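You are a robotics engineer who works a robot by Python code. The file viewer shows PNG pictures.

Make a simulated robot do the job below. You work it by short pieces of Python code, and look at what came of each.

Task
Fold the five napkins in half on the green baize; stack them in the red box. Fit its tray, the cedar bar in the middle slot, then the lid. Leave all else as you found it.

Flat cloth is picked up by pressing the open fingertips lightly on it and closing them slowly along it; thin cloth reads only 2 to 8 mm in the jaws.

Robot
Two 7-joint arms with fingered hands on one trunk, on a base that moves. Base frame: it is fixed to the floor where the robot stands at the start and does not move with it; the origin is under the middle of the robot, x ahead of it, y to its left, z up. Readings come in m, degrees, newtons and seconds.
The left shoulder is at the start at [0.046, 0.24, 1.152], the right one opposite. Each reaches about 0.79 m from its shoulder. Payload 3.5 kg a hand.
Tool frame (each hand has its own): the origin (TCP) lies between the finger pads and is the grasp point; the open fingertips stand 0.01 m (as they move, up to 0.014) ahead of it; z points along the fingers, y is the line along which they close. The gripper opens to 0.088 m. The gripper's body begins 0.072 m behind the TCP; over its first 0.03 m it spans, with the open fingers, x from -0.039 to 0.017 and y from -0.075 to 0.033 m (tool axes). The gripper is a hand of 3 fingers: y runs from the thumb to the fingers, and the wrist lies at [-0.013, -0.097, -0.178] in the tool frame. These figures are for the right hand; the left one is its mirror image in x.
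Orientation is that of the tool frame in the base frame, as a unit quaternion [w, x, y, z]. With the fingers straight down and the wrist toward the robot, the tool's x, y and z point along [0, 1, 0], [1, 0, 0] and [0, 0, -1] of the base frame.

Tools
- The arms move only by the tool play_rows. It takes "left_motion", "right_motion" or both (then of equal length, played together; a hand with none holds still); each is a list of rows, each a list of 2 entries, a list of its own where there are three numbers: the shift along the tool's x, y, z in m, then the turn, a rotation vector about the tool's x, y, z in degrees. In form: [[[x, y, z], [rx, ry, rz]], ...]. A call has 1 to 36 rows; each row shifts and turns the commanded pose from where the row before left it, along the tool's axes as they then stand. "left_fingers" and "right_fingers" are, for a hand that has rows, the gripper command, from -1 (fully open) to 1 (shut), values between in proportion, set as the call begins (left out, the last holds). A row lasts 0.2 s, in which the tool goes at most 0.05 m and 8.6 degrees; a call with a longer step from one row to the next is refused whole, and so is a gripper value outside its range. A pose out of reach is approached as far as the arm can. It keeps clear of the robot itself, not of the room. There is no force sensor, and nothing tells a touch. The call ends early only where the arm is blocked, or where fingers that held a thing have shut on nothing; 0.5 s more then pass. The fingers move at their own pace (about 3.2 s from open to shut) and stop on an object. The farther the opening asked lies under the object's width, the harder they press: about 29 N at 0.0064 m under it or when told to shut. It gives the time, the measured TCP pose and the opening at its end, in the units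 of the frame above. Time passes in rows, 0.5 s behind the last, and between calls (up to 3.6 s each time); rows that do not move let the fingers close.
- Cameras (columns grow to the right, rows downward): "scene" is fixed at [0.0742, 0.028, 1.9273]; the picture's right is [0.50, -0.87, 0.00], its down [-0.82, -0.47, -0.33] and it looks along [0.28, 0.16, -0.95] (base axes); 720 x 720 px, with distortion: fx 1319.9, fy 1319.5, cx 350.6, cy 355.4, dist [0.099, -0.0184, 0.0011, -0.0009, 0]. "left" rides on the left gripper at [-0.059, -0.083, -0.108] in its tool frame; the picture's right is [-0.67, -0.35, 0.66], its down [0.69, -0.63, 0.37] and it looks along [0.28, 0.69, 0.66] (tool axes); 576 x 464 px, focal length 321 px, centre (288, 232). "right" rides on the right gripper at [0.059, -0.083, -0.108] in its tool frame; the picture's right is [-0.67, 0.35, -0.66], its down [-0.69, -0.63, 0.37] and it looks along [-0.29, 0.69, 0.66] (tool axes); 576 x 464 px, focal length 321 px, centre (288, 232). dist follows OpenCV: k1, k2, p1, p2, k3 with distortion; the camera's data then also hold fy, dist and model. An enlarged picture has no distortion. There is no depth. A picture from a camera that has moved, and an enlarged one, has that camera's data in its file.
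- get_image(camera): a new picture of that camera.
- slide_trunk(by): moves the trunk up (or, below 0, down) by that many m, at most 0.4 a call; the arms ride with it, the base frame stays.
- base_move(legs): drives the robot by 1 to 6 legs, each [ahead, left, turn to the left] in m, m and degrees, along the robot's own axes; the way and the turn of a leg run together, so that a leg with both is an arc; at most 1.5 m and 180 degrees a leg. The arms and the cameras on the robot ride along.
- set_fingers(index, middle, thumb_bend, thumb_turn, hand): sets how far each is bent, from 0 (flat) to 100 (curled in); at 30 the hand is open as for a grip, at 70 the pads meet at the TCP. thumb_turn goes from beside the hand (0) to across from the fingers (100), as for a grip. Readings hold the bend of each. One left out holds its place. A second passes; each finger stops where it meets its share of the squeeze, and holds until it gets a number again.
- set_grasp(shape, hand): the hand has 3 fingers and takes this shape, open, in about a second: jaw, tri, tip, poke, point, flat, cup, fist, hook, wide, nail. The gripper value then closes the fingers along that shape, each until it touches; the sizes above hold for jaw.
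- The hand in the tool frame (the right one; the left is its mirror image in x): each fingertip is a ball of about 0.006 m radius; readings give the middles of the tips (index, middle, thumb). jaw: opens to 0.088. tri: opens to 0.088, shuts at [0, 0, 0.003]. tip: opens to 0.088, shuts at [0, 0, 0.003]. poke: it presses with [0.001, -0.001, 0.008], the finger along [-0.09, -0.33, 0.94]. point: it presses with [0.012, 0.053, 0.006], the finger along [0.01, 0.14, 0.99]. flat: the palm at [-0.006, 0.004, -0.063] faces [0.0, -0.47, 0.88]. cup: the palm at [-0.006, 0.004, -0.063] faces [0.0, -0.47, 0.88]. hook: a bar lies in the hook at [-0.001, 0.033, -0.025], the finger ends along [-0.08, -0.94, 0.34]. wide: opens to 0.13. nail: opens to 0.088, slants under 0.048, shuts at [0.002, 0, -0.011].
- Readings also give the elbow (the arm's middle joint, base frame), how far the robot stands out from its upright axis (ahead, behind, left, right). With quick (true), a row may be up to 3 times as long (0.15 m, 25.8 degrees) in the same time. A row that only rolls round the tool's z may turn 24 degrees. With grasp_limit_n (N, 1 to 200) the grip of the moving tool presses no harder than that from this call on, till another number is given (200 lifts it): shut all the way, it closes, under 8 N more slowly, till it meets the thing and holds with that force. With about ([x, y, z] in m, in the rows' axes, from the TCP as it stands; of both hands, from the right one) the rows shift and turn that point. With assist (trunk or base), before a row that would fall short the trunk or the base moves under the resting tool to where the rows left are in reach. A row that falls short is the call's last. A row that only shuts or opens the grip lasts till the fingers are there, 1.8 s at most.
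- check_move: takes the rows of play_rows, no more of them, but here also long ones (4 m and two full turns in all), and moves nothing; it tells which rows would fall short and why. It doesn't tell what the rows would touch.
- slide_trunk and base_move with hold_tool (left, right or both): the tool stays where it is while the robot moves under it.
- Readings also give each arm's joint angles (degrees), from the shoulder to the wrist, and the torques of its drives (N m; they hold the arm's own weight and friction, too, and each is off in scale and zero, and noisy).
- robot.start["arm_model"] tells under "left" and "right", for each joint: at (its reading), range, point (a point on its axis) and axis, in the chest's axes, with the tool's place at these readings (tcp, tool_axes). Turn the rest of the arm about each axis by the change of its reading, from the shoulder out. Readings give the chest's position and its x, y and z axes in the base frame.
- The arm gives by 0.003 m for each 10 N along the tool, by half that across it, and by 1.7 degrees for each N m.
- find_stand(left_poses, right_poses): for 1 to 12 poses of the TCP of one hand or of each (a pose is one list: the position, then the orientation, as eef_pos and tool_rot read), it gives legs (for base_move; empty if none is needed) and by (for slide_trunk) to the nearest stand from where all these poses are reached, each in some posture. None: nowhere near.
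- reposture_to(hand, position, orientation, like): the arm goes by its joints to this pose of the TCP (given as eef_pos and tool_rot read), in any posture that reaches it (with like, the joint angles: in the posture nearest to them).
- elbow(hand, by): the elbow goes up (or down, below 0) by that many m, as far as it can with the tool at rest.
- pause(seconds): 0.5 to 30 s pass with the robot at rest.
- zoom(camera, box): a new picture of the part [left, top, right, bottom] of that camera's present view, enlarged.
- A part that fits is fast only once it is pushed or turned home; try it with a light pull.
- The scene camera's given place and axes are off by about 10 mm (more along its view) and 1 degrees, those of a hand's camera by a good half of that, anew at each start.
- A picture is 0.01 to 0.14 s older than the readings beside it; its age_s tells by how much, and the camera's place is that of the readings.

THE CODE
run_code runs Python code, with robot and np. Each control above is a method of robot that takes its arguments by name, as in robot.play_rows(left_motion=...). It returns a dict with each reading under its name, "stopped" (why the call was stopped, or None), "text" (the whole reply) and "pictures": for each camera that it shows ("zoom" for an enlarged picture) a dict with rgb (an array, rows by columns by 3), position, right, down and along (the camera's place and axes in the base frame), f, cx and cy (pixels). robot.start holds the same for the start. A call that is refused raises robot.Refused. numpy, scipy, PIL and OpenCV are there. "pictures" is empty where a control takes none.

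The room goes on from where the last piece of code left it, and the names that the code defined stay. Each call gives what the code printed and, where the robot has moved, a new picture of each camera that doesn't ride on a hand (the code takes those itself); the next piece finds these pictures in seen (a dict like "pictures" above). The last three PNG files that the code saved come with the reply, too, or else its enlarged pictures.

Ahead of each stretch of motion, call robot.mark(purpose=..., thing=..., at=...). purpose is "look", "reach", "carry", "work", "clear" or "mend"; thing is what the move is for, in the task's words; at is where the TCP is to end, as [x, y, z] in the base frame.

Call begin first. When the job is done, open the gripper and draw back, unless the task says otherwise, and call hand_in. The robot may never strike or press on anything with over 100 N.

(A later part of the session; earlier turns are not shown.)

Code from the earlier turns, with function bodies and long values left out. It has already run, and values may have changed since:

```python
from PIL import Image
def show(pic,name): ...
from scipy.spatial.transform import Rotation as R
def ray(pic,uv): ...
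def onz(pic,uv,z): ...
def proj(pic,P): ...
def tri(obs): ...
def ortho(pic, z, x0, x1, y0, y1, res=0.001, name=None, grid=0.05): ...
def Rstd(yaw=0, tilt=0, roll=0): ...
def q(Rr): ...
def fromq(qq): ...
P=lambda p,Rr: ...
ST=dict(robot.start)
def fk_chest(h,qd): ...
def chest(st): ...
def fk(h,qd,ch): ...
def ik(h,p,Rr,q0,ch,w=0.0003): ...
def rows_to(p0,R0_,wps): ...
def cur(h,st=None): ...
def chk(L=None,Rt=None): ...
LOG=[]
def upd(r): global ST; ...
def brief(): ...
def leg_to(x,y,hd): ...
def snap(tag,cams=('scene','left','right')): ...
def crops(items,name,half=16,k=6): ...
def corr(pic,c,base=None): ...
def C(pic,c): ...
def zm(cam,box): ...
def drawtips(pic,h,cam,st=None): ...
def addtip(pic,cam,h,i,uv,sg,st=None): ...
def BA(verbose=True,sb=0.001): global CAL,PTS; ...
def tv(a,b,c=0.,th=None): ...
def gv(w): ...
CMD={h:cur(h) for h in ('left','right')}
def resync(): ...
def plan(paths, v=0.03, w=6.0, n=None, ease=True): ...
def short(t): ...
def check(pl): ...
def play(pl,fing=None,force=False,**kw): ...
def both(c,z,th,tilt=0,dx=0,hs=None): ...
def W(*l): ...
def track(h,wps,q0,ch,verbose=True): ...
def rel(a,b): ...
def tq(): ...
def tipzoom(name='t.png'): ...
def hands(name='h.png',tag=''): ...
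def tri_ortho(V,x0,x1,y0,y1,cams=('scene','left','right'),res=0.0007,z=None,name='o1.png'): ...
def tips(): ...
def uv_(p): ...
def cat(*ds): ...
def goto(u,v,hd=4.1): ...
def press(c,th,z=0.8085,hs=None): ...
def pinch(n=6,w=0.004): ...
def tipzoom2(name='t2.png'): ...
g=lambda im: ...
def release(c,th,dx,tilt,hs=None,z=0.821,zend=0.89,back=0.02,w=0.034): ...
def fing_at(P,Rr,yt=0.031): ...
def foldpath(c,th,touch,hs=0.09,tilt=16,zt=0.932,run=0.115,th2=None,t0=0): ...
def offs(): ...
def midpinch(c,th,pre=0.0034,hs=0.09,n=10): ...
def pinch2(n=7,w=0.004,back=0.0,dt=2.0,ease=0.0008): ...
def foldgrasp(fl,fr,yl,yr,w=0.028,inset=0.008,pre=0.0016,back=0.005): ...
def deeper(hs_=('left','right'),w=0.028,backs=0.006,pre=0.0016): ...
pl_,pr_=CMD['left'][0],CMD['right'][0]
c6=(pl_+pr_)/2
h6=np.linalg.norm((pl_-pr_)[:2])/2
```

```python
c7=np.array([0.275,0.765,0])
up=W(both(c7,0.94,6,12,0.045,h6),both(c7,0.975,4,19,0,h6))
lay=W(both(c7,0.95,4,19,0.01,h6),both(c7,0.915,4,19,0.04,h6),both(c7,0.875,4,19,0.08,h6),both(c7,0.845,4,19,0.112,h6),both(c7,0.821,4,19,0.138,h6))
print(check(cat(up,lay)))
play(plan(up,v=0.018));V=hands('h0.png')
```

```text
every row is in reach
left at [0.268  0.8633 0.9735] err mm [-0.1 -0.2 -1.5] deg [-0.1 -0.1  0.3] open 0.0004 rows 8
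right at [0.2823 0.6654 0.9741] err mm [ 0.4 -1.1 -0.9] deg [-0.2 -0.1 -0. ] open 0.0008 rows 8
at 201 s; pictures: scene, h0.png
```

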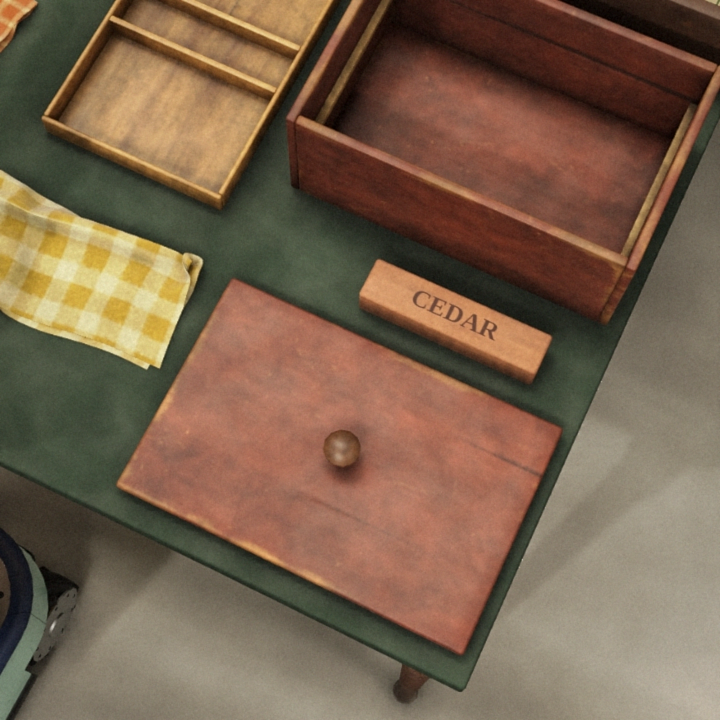

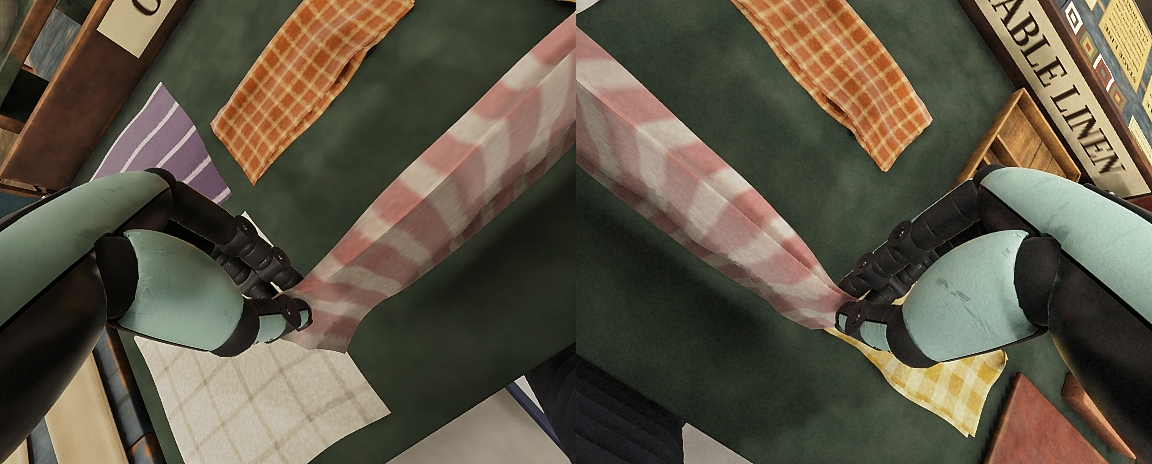

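```python
robot.mark(purpose='work',thing='pink napkin',at=[0.406,0.873,0.821])
play(plan(lay,v=0.018,w=4))
release(c7,4,0.138,19,hs=h6,back=0.075,w=0.036)
V23=hands();tri_ortho(V23,0.22,0.48,0.60,0.92,cams=('left','right'),res=0.0006)
```

```text
left at [0.406  0.8722 0.8198] err mm [ 0.2 -0.9 -1.2] deg [-0.  -0.   0.3] open 0.0004 rows 14
right at [0.4203 0.6756 0.8205] err mm [ 0.7 -0.5 -0.5] deg [-0.1 -0.  -0. ] open 0.0008 rows 14
left at [0.3313 0.8675 0.8882] err mm [ 0.3 -0.4 -1.8] deg [-0.2 -0.  -0. ] open 0.035 rows 15
right at [0.3459 0.6705 0.8889] err mm [ 1.2 -0.4 -1.1] deg [ 0.2 -0.1 -0. ] open 0.0365 rows 15
at 209 s; pictures: scene, h.png, o1.png
```

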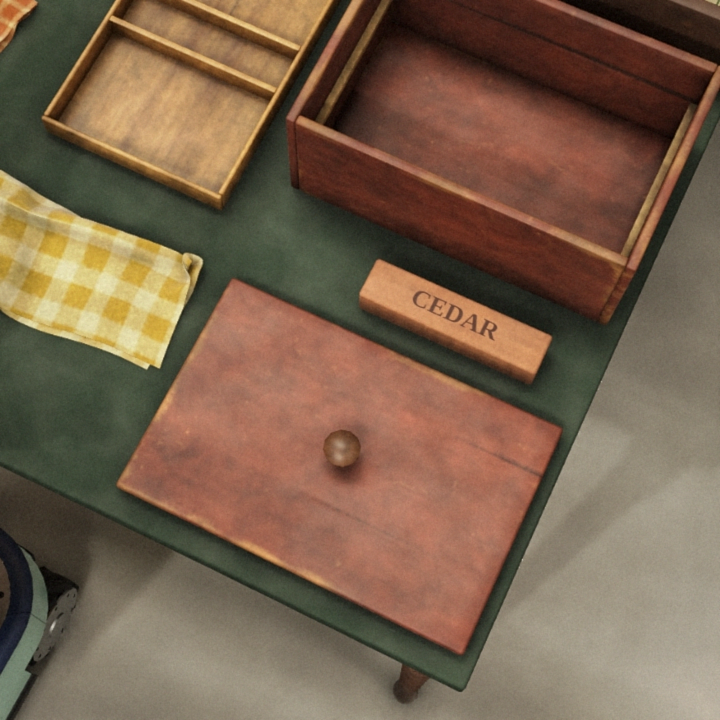

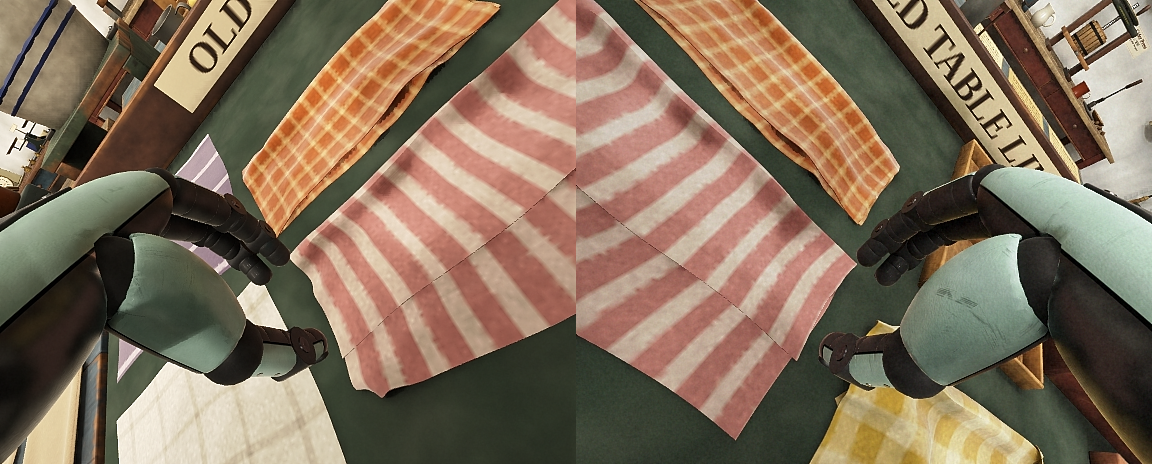

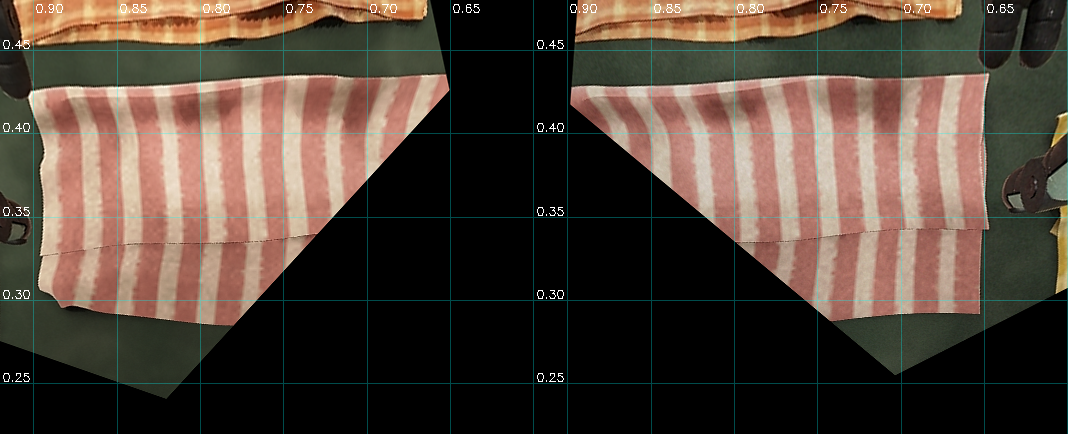

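```python
def dragtop(Pl,Pr,dl,dr,yt,yaw=3,pre=0.001,tilt=10):
    o=offs();Rr=Rstd(yaw,tilt);A={};B={}
    for h,P,d in (('left',Pl,dl),('right',Pr,dr)):
        if P is None: continue
        a=fing_at(P,Rr,yt)+[0,0,0.0025-pre]-o[h];A[h]=(a,Rr);B[h]=(a+np.r_[d,0],Rr)
    U={h:(A[h][0]+[0,0,0.016],Rr) for h in A}
    play(plan(W(U,A),v=0.014,w=3));tq()
    play(plan(W(B),v=0.009));tq()
dragtop((0.346,0.872),(0.359,0.673),(-0.052,0),(-0.056,0.002),0.0235)
V=hands();tri_ortho(V,0.22,0.46,0.60,0.92,cams=('left','right'),res=0.0006)
```

```text
left at [0.3237 0.8709 0.8152] err mm [ 0.5 -0.3 -0.6] deg [ 0.1 -0.3  0. ] open 0.0353 rows 7
right at [0.3364 0.6715 0.8151] err mm [ 1.1 -0.7 -0. ] deg [ 0.1 -0.3  0. ] open 0.0365 rows 7
tq L [6.06, 3.2, 2.56, 2.55, 0.13, 0.16, 0.04] R [10.51, 3.36, 3.34, 0.43, -0.1, -0.05, 0.14]
left at [0.272  0.8707 0.8155] err mm [ 0.8 -0.5 -0.3] deg [ 0.1 -0.3  0. ] open 0.0353 rows 8
right at [0.2811 0.6737 0.8154] err mm [ 1.8 -0.5  0.3] deg [ 0.1 -0.3  0. ] open 0.0365 rows 8
tq L [6.14, 2.49, 2.8, 3.12, 0.08, -0.02, 0.08] R [10.31, 4.11, 3.76, 0.42, -0.06, -0.09, 0.18]
at 213 s; pictures: scene, h.png, o1.png
```

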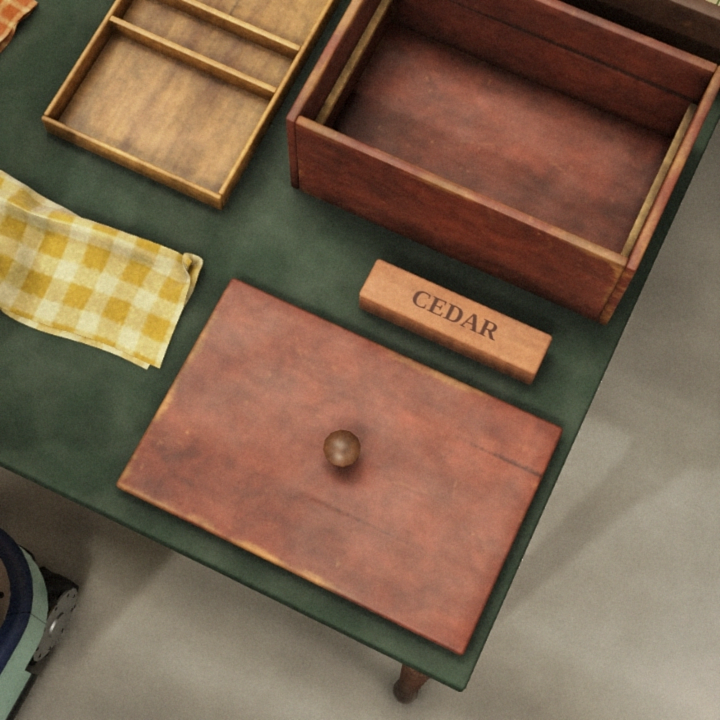

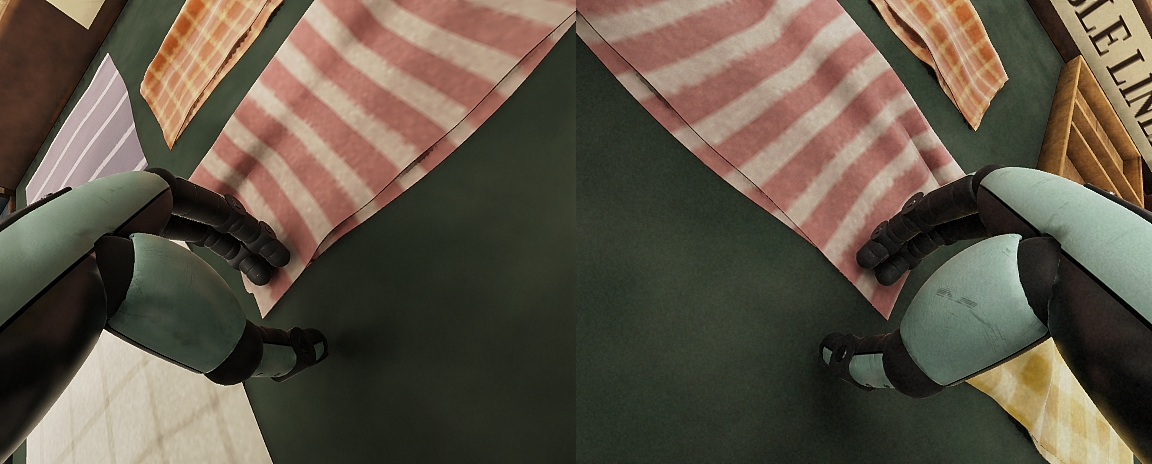

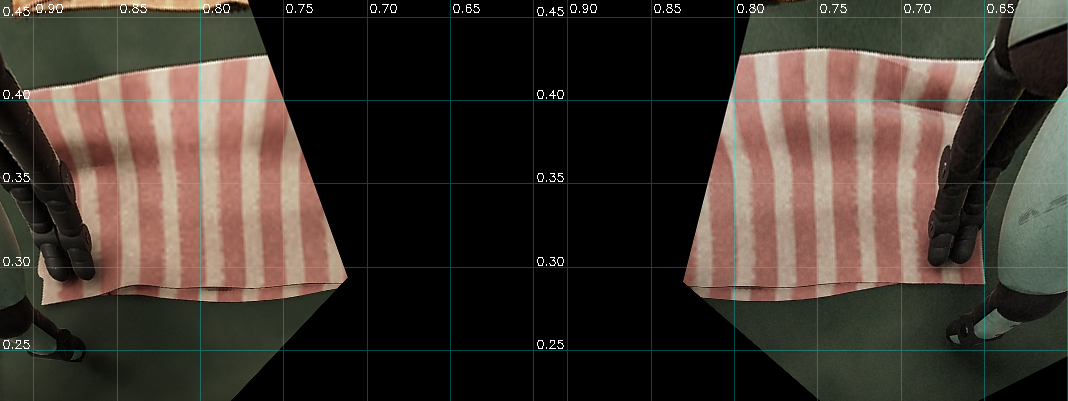

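```python
e={h:(CMD[h][0]+[-0.007,0,0],CMD[h][1]) for h in CMD}
play(plan(W(e),v=0.007,ease=False))
robot.mark(purpose='clear',thing='pink napkin',at=[0.40,0.87,0.91])
u={h:(CMD[h][0]+[0,0,0.03],CMD[h][1]) for h in CMD}
play(plan(W(u,both(np.array([0.39,0.775]),0.91,4.1,0)),v=0.03,w=4),fing=gv(0.05))
V24=hands();show(zm('left',[0,250,260,464]),'z.png');tri_ortho(V24,0.25,0.65,0.60,1.25,cams=('left',),res=0.0007)
```

```text
left at [0.2652 0.8706 0.816 ] err mm [ 1.  -0.6  0.2] deg [ 0.  -0.3  0. ] open 0.035 rows 2
right at [0.2747 0.6736 0.8162] err mm [ 2.4 -0.6  1.1] deg [ 0.2 -0.3 -0. ] open 0.0361 rows 2
left at [0.3842 0.8643 0.9092] err mm [ 0.6 -0.5 -0.8] deg [ 0.  -0.2  0.2] open 0.0505 rows 7
right at [0.3979 0.6839 0.9092] err mm [ 1.5 -1.3 -0.8] deg [0.1 0.1 0. ] open 0.0494 rows 7
at 215 s; pictures: scene, h.png, z.png, o1.png
```

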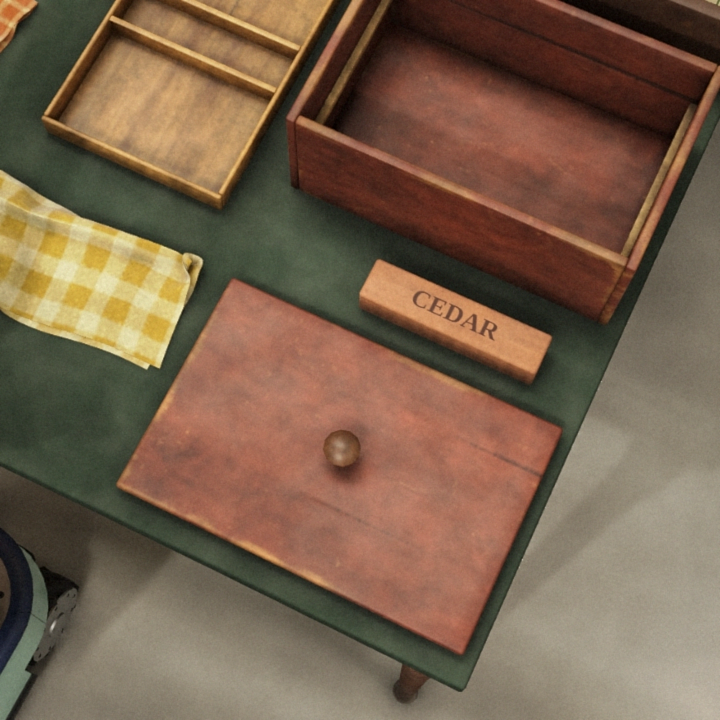

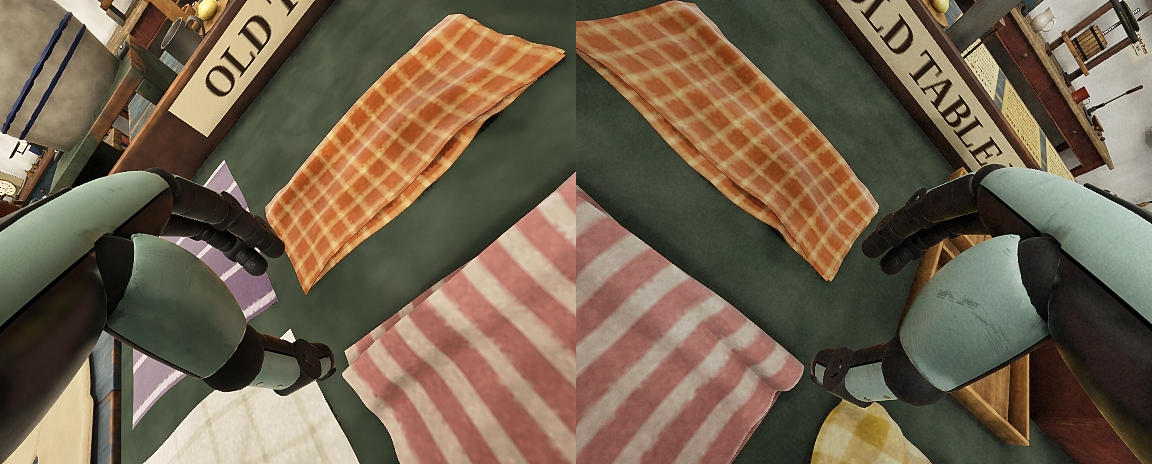

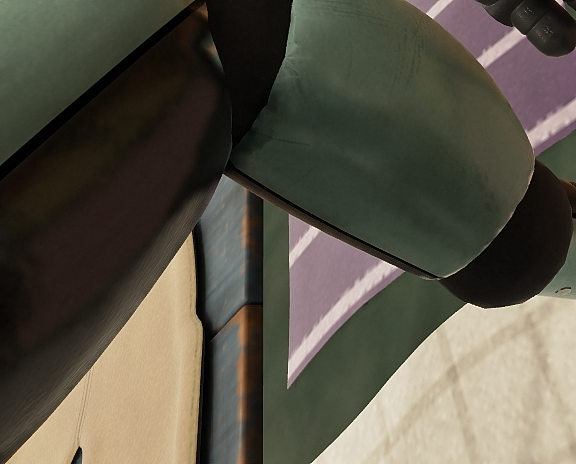

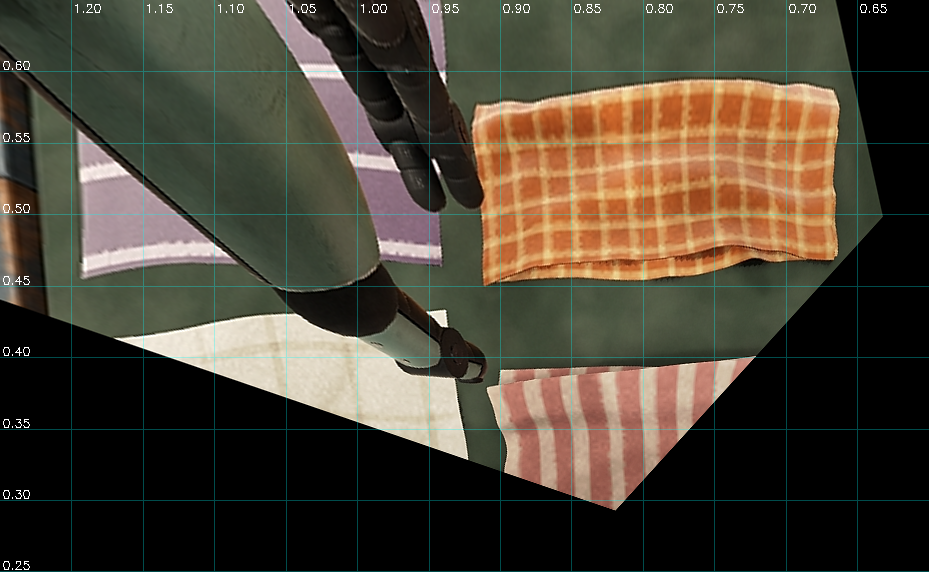

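```python
cand=[v for v in LOG if 'left' in v and v['st']['left_eef_pos'][1]>0.7]
best=[]
for v in cand:
    pc=C(v['left'],'L');pts=np.array([[x,1.3,0.8] for x in np.arange(-0.1,0.5,0.01)]);uv=proj(pc,pts)
    ok=(uv[:,0]>0)&(uv[:,1]<464)&(uv[:,1]>0)
    best.append(pts[ok][0,0] if ok.any() else 9)
order=np.argsort(best)[:3];print([(round(best[i],2),cand[i]['st']['left_eef_pos']) for i in order])
ims=[ortho(C(cand[i]['left'],'L'),0.8,0.0,0.7,1.0,1.7,res=0.0015,grid=0.1) for i in order]
Image.fromarray(np.hstack(ims)).save('o1.png')
Image.fromarray(np.hstack([cand[i]['left']['rgb'] for i in order[:2]])).save('o2.png')
print(ST['stands out'],ST['left_elbow'])
```

```text
[(np.float64(0.29), [0.268, 0.8633, 0.9735]), (np.float64(0.33), [0.2242, 0.7778, 0.996]), (np.float64(0.33), [0.2717, 0.8553, 0.9343])]
[0.52, 0.24, 0.44, 0.3] [0.137, 1.06, 0.932]
at 215 s; pictures: o1.png, o2.png
```

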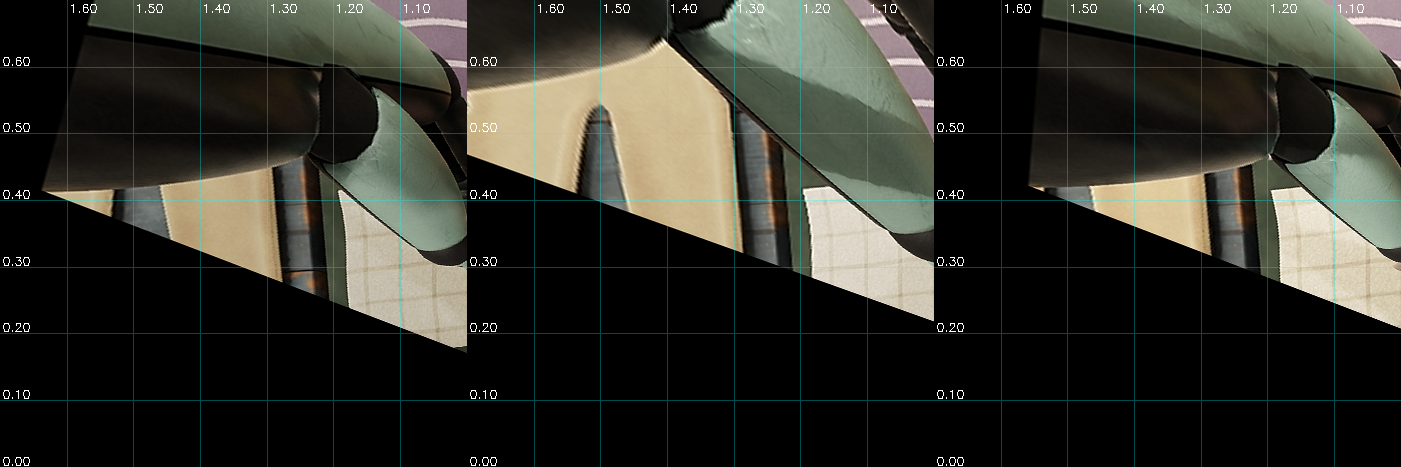

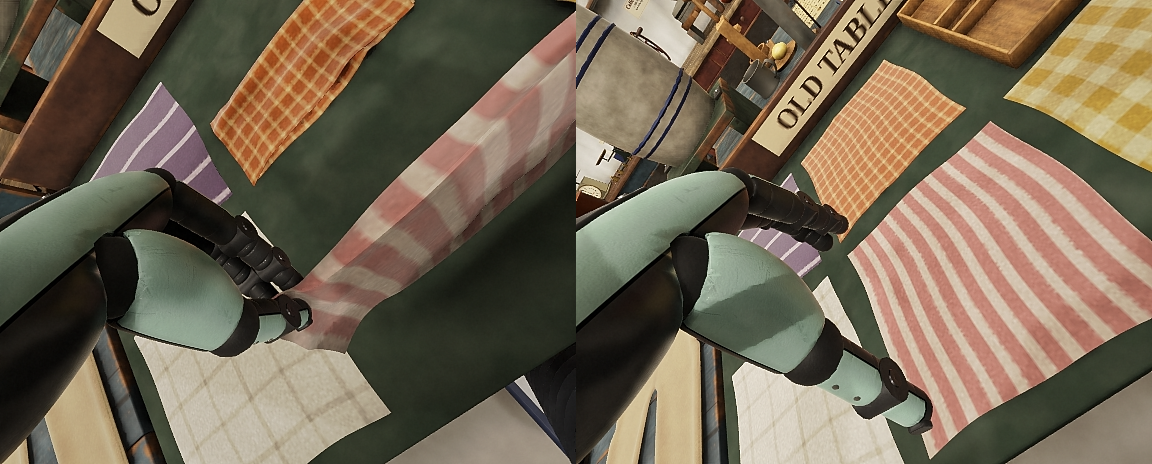

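```python
Sx=C(robot.get_image(camera='scene')['pictures']['scene'],'S');b0=uv_(ST['robot x, y, heading'])
for p,z in [((78,600),0.1),((45,665),0.1),((46,590),0.25),((30,555),0.3),((5,530),0.3)]: print(p,uv_(onz(Sx,p,z))-b0)
cpu=np.array([0.592,1.070,0]);cw=np.array([0.300,1.055,0]);print(uv_(cpu),uv_(cw))
for ub,vb in [(-0.012,0.975),(-0.008,0.96),(-0.005,0.945)]:
    sh=tv(b0[0]-ub,b0[1]-vb)
    t=check(cat(W(both(cpu+sh,0.87,2.5),both(cpu+sh,0.8085,2.5)),*foldpath(cpu+sh,2.5,-0.14,run=0.13,zt=0.955,tilt=14),W(both(cpu+sh,0.89,4,0,-0.06),both(cw+sh,0.87,4),both(cw+sh,0.8085,4)),*foldpath(cw+sh,4,-0.03,t0=18,tilt=18,zt=0.955,run=0.13)))
    print(ub,vb,[l[:120] for l in t.split('\n')])
```

```text
(78, 600) [ 0.1982 -0.2099]
(45, 665) [ 0.1055 -0.2139]
(46, 590) [ 0.1833 -0.205 ]
(30, 555) [ 0.2089 -0.1795]
(5, 530) [ 0.2224 -0.1363]
[0.667  1.0249] [0.3747 1.0309]
-0.012 0.975 ['every row is in reach']
-0.008 0.96 ['right hand would fall short: row 9 (row 9: the arm is stretched; short by 0.004 m and 0.0 degrees; another posture of th']
-0.005 0.945 ['right hand would fall short: row 9 (row 9: the arm is stretched; short by 0.006 m and 0.0 degrees; another posture of th']
at 215 s; pictures: scene
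```

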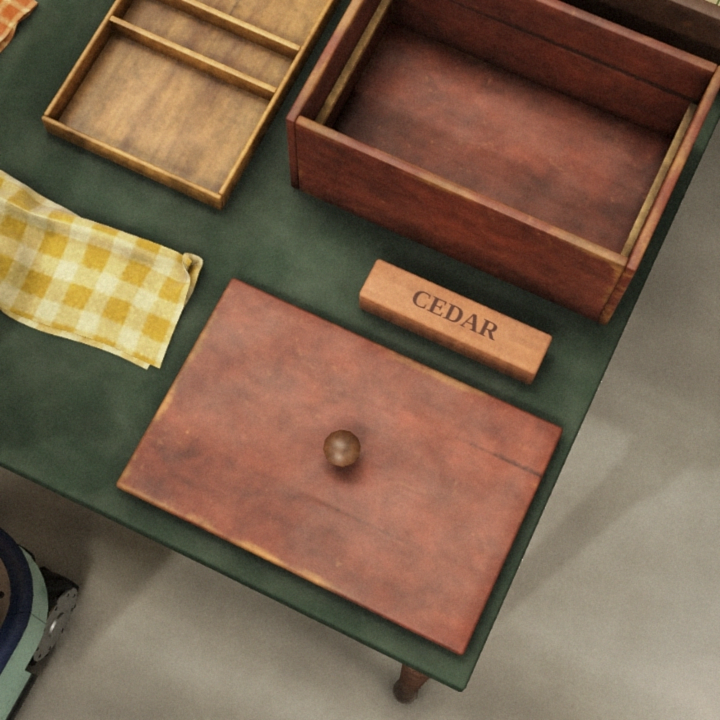

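```python
NAME='purple napkin'
robot.mark(purpose='reach',thing=NAME,at=[0.592,1.16,0.811])
goto(-0.010,0.97)
V25=hands('h0.png')
tri_ortho(V25,0.28,0.78,0.90,1.26,cams=('left','right'),res=0.0006,z=0.802,name='o2.png')
```

```text
base [-0.0775, 0.9629, 3.8] [-0.0085  0.966 ]
at 218 s; pictures: scene, h0.png, o2.png
```

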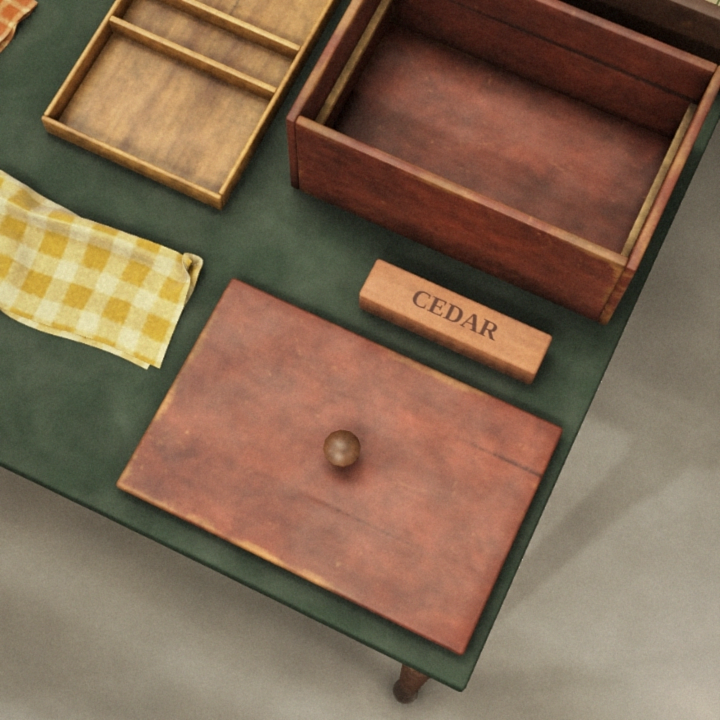

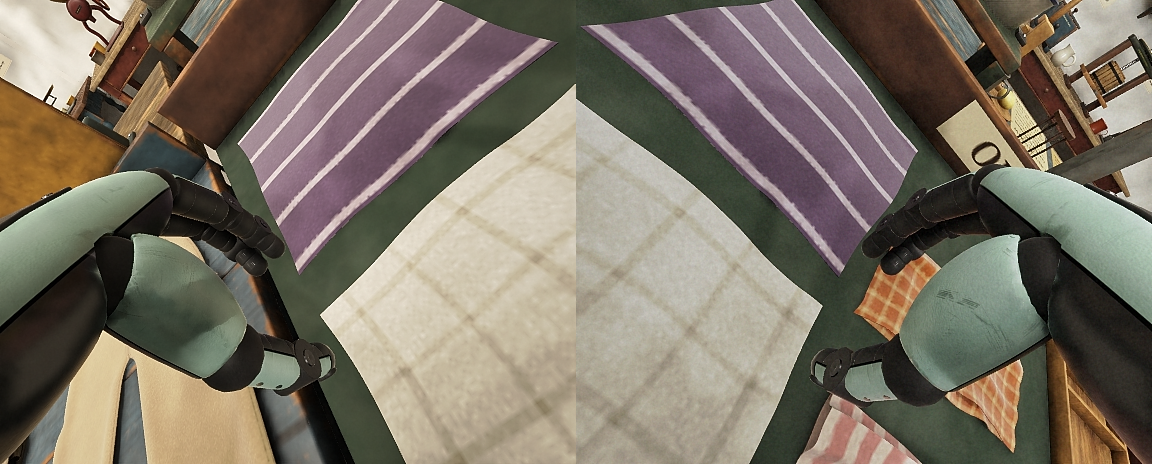

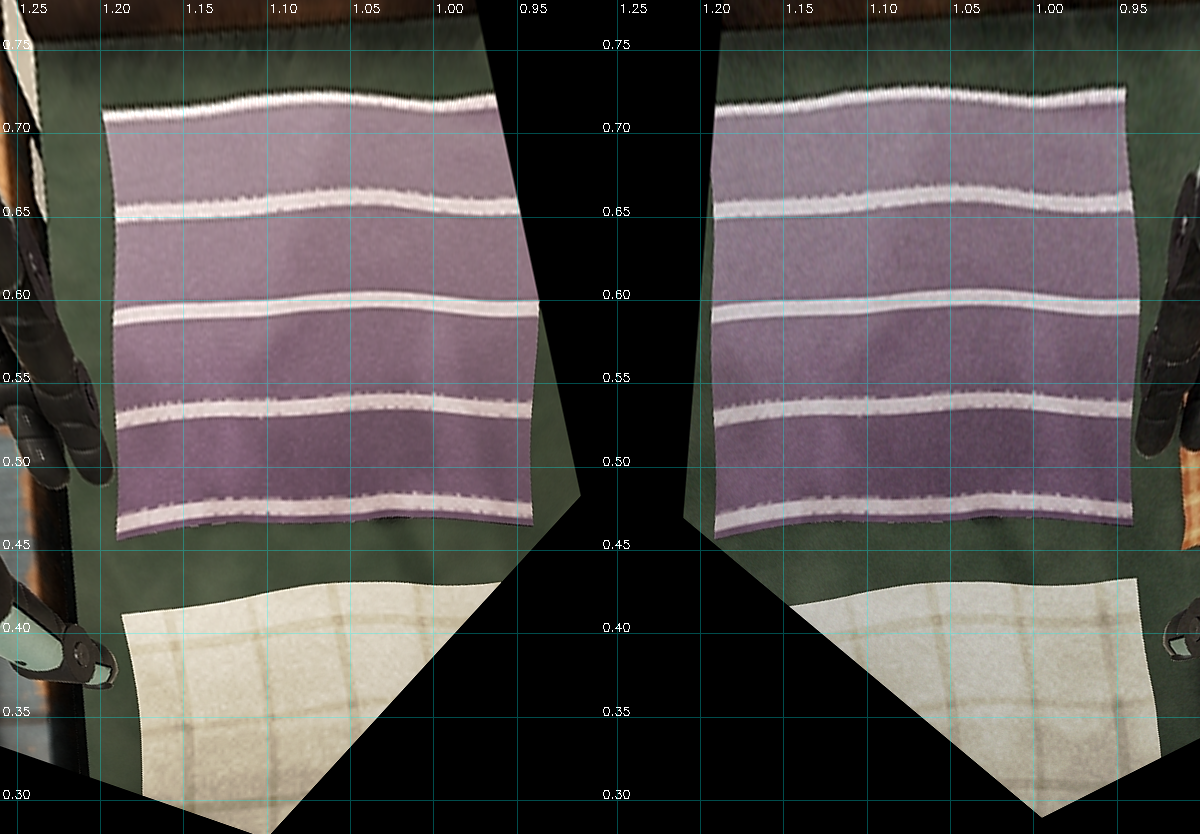

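```python
cpu=np.array([0.596,1.065,0]);thu=1.8
def mid_down(c,th,pre=0.0016,hs=0.09,w=0.052,T0={'left':-0.5,'right':-0.4}):
    play(plan(W({h:(both(c,0.835,th,0,0,hs)[h][0],Rstd(th,T0[h])) for h in CMD}),v=0.035),fing=gv(w))
    o=offs()
    play(plan(W({h:(both(c,0.8112-pre,th,0,0,hs)[h][0]-o[h],Rstd(th,T0[h])) for h in CMD}),v=0.009));tq()
def closeto(w,n,dt,ease=0.0,back=0.0,hs_=('left','right')):
    pl={}
    for h in hs_:
        p,Rr=CMD[h];yv=Rr.apply([0,1,0]);yv[2]=0;m=max(n-2,1)
        pl[h]=[(p+[0,0,ease*min(i,m)/m]-yv*back*min(i,m)/m,Rr*R.from_euler('x',-dt*min(i,m)/m,degrees=True)) for i in range(1,n+1)]
    try: play(pl,fing=gv(w))
    except RuntimeError as e: print(e)
    tips()
mid_down(cpu,thu)
robot.mark(purpose='work',thing=NAME,at=[0.593,1.155,0.811])
closeto(0.026,4,0.6);tq()
V=hands();tipzoom();tri_ortho(V,0.48,0.74,0.90,1.22,cams=('left','right'),res=0.0006,z=0.802)
```

```text
left at [0.5937 1.1546 0.8357] err mm [ 0.5 -0.4  0.7] deg [-0.   0.   0.1] open 0.0532 rows 8
right at [0.5992 0.9747 0.8366] err mm [ 0.4 -0.3  1.6] deg [0.2 0.1 0.1] open 0.0502 rows 8
left at [0.5926 1.1547 0.8112] err mm [-0.  -0.6  2.3] deg [0.1 0.1 0.1] open 0.0528 rows 4
right at [0.5988 0.9754 0.8103] err mm [0.3 0.  2.3] deg [0.2 0.1 0.1] open 0.0502 rows 4
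tq L [15.32, 2.3, 2.89, 2.75, 0.13, 0.12, 0.06] R [14.26, 3.35, 3.08, -2.8, -0.04, 0.04, 0.1]
STOPPED stopped in row 4 (right hand): the held thing left the tool; the commanded pose is now the measured one
left at [0.5937 1.1543 0.8118] err mm [ 1.1 -1.   2.9] deg [ 0.1 -0.1  0.1] open 0.0258 rows 4
right at [0.5992 0.9747 0.8108] err mm [ 0.7 -0.7  2.8] deg [0.1 0.1 0.1] open 0.0255 rows 4
stopped in row 4 (right hand): the held thing left the tool; the commanded pose is now the measured one
L [[-0.0056, 0.0192, 0.0044], [0.0081, 0.0191, 0.0034], [0.0002, -0.02, 0.0026]] [58.0, 58.0, 58.0, 100.0] 
R [[0.0043, 0.02, 0.0043], [-0.0088, 0.0194, 0.0041], [0.0003, -0.0177, 0.0024]] [56.0, 58.0, 58.0, 100.0]
tq L [13.87, 2.85, 2.84, 2.79, 0.03, -0.17, 0.06] R [13.94, 3.96, 2.97, -1.35, 0.09, 0.21, 0.1]
at 224 s; pictures: scene, h.png, t.png, o1.png
```

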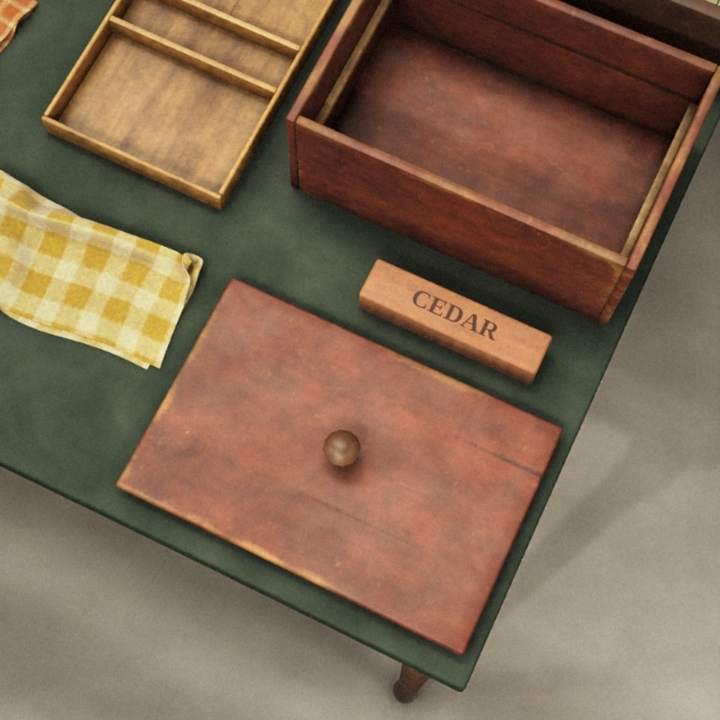

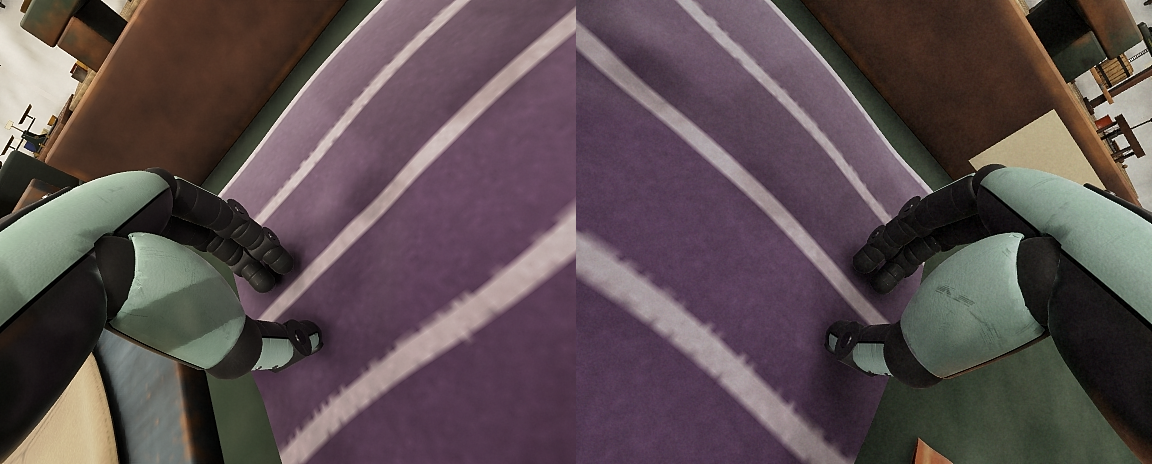

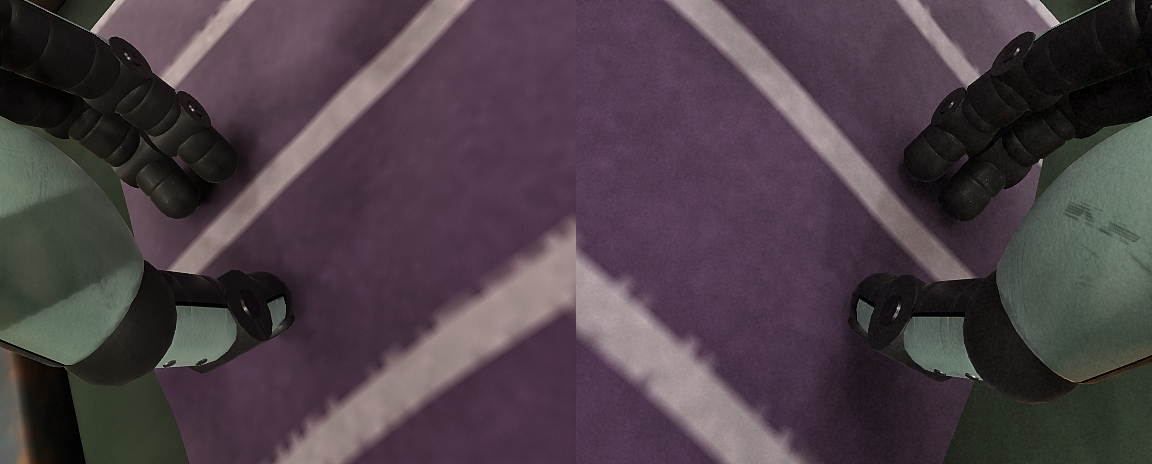

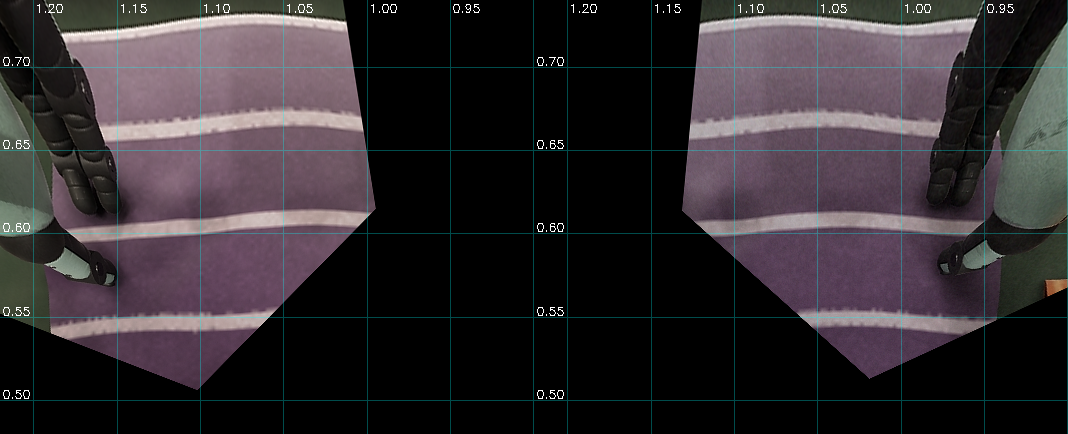

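```python
robot.mark(purpose='mend',thing=NAME,at=[0.600,1.155,0.811])
cpu=np.array([0.603,1.065,0])
def P_(c,z,th,tl=0): return {h:(both(c,z,th)[h][0],Rstd(th,tl)) for h in CMD}
u={h:(CMD[h][0]+[0,0,0.006],CMD[h][1]) for h in CMD}
play(W(u,P_(cpu-[0.004,0,0],0.821,thu),P_(cpu-[0.002,0,0],0.822,thu),P_(cpu,0.822,thu),P_(cpu,0.821,thu),P_(cpu,0.818,thu)),fing=gv(0.054))
o=offs()
play(plan(W({h:(P_(cpu,0.811-0.0034,thu)[h][0]-o[h],Rstd(thu,0)) for h in CMD}),v=0.005));tq()
robot.mark(purpose='work',thing=NAME,at=[0.600,1.155,0.811])
closeto(0.018,7,0.8,ease=0.0006);tq()
V=hands();tipzoom();tri_ortho(V,0.48,0.74,0.90,1.22,cams=('left','right'),res=0.0006,z=0.802)
```

```text
left at [0.5999 1.1552 0.8169] err mm [-0.3  0.2 -1.1] deg [-0.1  0.1  0.1] open 0.0536 rows 6
right at [0.6055 0.9747 0.8165] err mm [-0.3 -0.3 -1.5] deg [0.2 0.  0.1] open 0.0555 rows 6
left at [0.5998 1.1548 0.8109] err mm [-0.6  0.1  2.2] deg [-0.1 -0.2  0.1] open 0.054 rows 3
right at [0.6053 0.9751 0.8105] err mm [-0.9 -0.3  1.4] deg [ 0.1 -0.1  0.1] open 0.0555 rows 3
tq L [14.42, 2.55, 2.3, 2.18, 0.08, -0.27, 0.04] R [13.78, 3.88, 2.82, -2.39, -0.1, 0.1, 0.06]
left at [0.6001 1.155  0.8103] err mm [-0.3  0.3  1. ] deg [0.1 0.1 0.1] open 0.0106 rows 7
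right at [0.6054 0.9753 0.8104] err mm [-0.8 -0.1  0.7] deg [-0.1  0.1  0.1] open 0.0076 rows 7
L [[-0.0062, 0.0053, 0.0016], [0.0094, 0.0075, 0.0023], [-0.0015, -0.0067, 0.0003]] [71.0, 70.0, 64.0, 100.0] 
R [[0.0048, 0.0044, 0.0017], [-0.0091, 0.0053, 0.0027], [0.0008, -0.0089, 0.0007]] [71.0, 71.0, 64.0, 100.0]
tq L [14.46, 2.5, 2.78, 2.45, -0.02, 0.05, 0.03] R [13.02, 4.18, 2.57, -2.06, 0.05, 0.21, 0.02]
at 229 s; pictures: scene, h.png, t.png, o1.png
```

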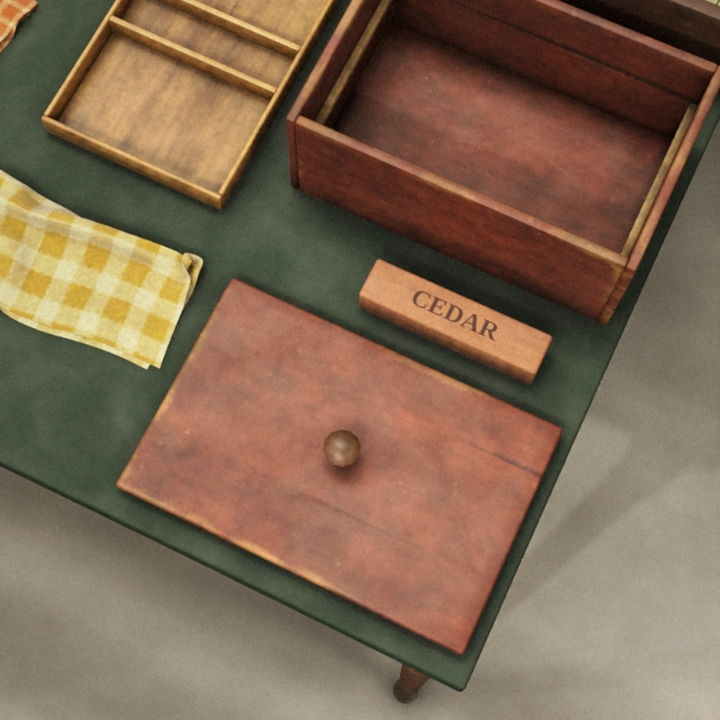

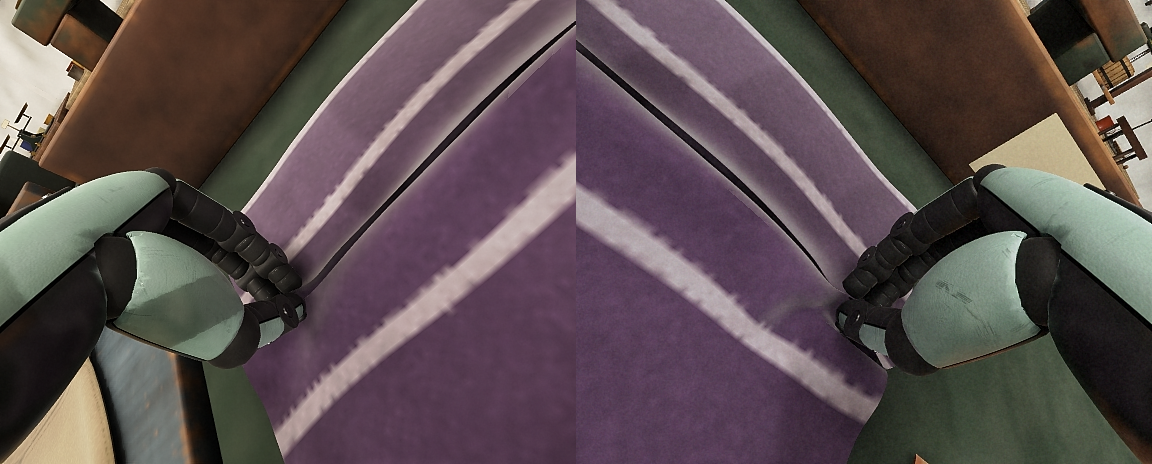

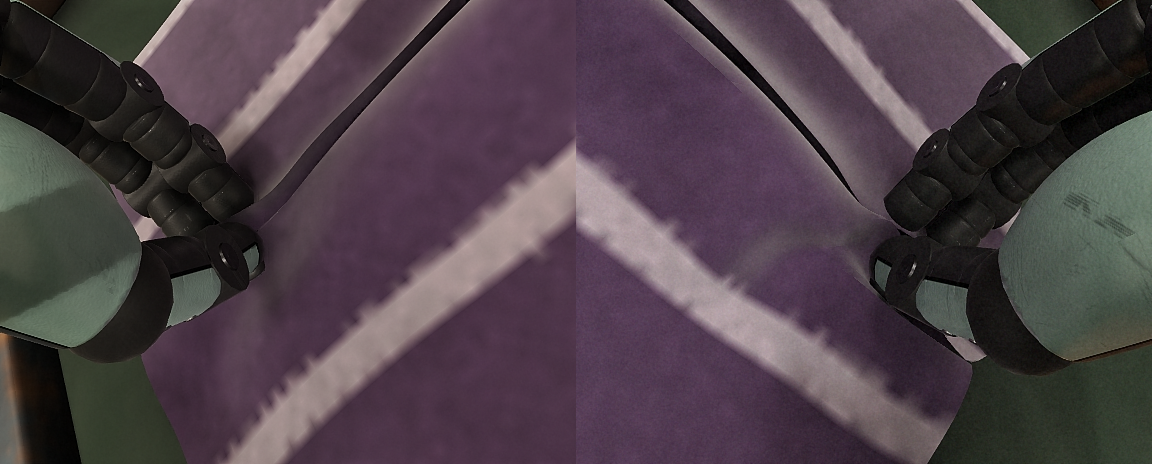

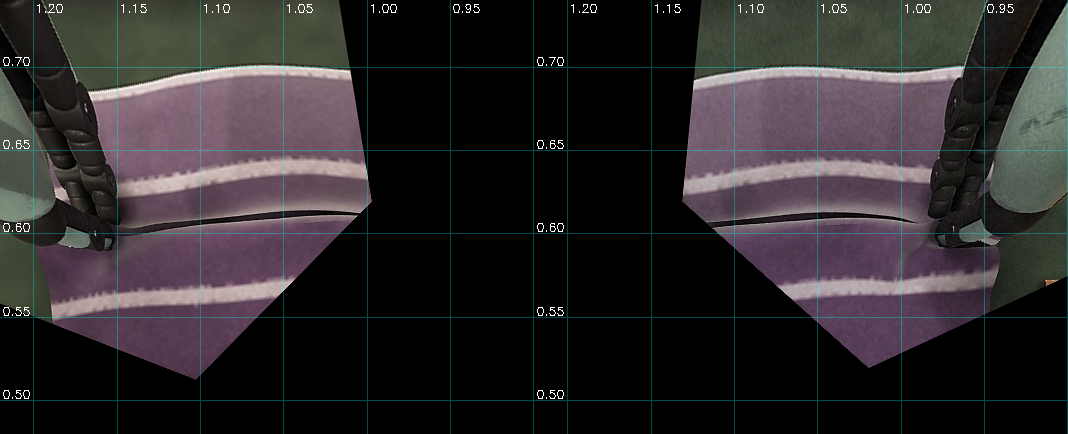

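```python
a=zm('left',[230,250,350,370]);b=zm('right',[226,250,346,370])
Image.fromarray(np.clip(255*(np.hstack([a['rgb'],b['rgb']])/255.)**0.55,0,255).astype(np.uint8)).save('t2.png')
```

```text
at 229 s; pictures: t2.png
```

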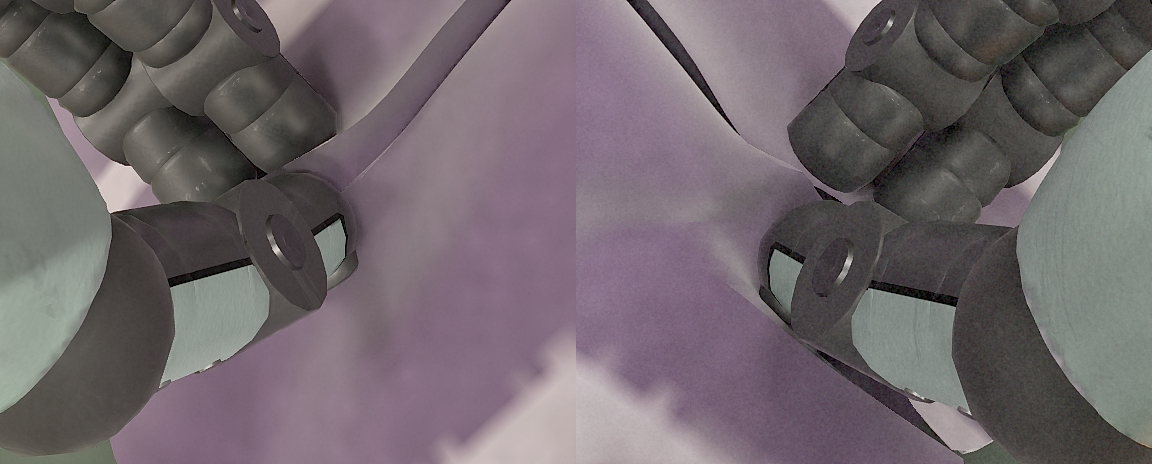

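```python
def rebite(gl,gr,yaw,w=0.032,pre=0.0015,lift=0.02):
    o={h:np.zeros(3) for h in CMD}
    G={'left':np.r_[gl,0],'right':np.r_[gr,0]};Rr=Rstd(yaw,-0.8);p0={h:CMD[h][0].copy() for h in CMD}
    play({h:[(p0[h]+[0,0,0.011],CMD[h][1])] for h in CMD})
    seq=[{h:(np.r_[(p0[h]+(G[h]-p0[h])*s)[:2],0.811+dz],Rr) for h in CMD} for s,dz in [(0.2,0.8*lift),(0.5,lift),(0.85,lift),(1,lift),(1,0.6*lift)]]
    play(W(*seq),fing=gv(w));o=offs()
    play(plan(W({h:(np.r_[G[h][:2],0.811-pre]-o[h],Rr) for h in CMD}),v=0.007));tq()
    tipzoom('t0.png')
    pinch2()
rebite((0.593,1.155),(0.599,0.975),thu)
V=hands();tipzoom2()
```

```text
left at [0.5999 1.1553 0.8198] err mm [-0.5  0.6 -0.5] deg [0.1 0.1 0.1] open 0.011 rows 1
right at [0.605  0.9754 0.8194] err mm [-1.2  0.  -1.3] deg [-0.1  0.1  0.1] open 0.0065 rows 1
left at [0.5924 1.1553 0.8221] err mm [-0.6  0.3 -0.9] deg [0.1 0.2 0.1] open 0.0327 rows 5
right at [0.5986 0.9741 0.822 ] err mm [-0.4 -0.9 -1. ] deg [-0.1  0.1  0.1] open 0.0342 rows 5
left at [0.5928 1.1547 0.8111] err mm [-0.8  0.   0.7] deg [0.1 0.2 0.1] open 0.0327 rows 3
right at [0.5984 0.9753 0.8104] err mm [-1.  -0.6 -0.1] deg [-0.1  0.1  0.1] open 0.0346 rows 3
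tq L [14.84, 1.92, 2.77, 2.06, 0.17, 0.01, 0.01] R [14.3, 3.9, 3.18, -2.98, -0.11, 0.1, 0.06]
left at [0.5934 1.1542 0.8115] err mm [-0.2 -0.5  0.3] deg [-0.1 -0.2 -0. ] open 0.0011 rows 7
right at [0.5986 0.9753 0.8106] err mm [-0.8 -0.6 -0.7] deg [ 0.  -0.   0.1] open 0.0027 rows 7
L [[-0.0055, 0.0068, 0.0037], [0.0099, 0.0033, 0.0037], [-0.002, -0.0063, 0.0019]] [69.0, 71.0, 68.0, 100.0] 
R [[0.0056, 0.0055, 0.0035], [-0.0103, 0.0059, 0.0036], [-0.0003, -0.0072, 0.0023]] [70.0, 70.0, 68.0, 100.0]
at 237 s; pictures: scene, t0.png, h.png, t2.png
```

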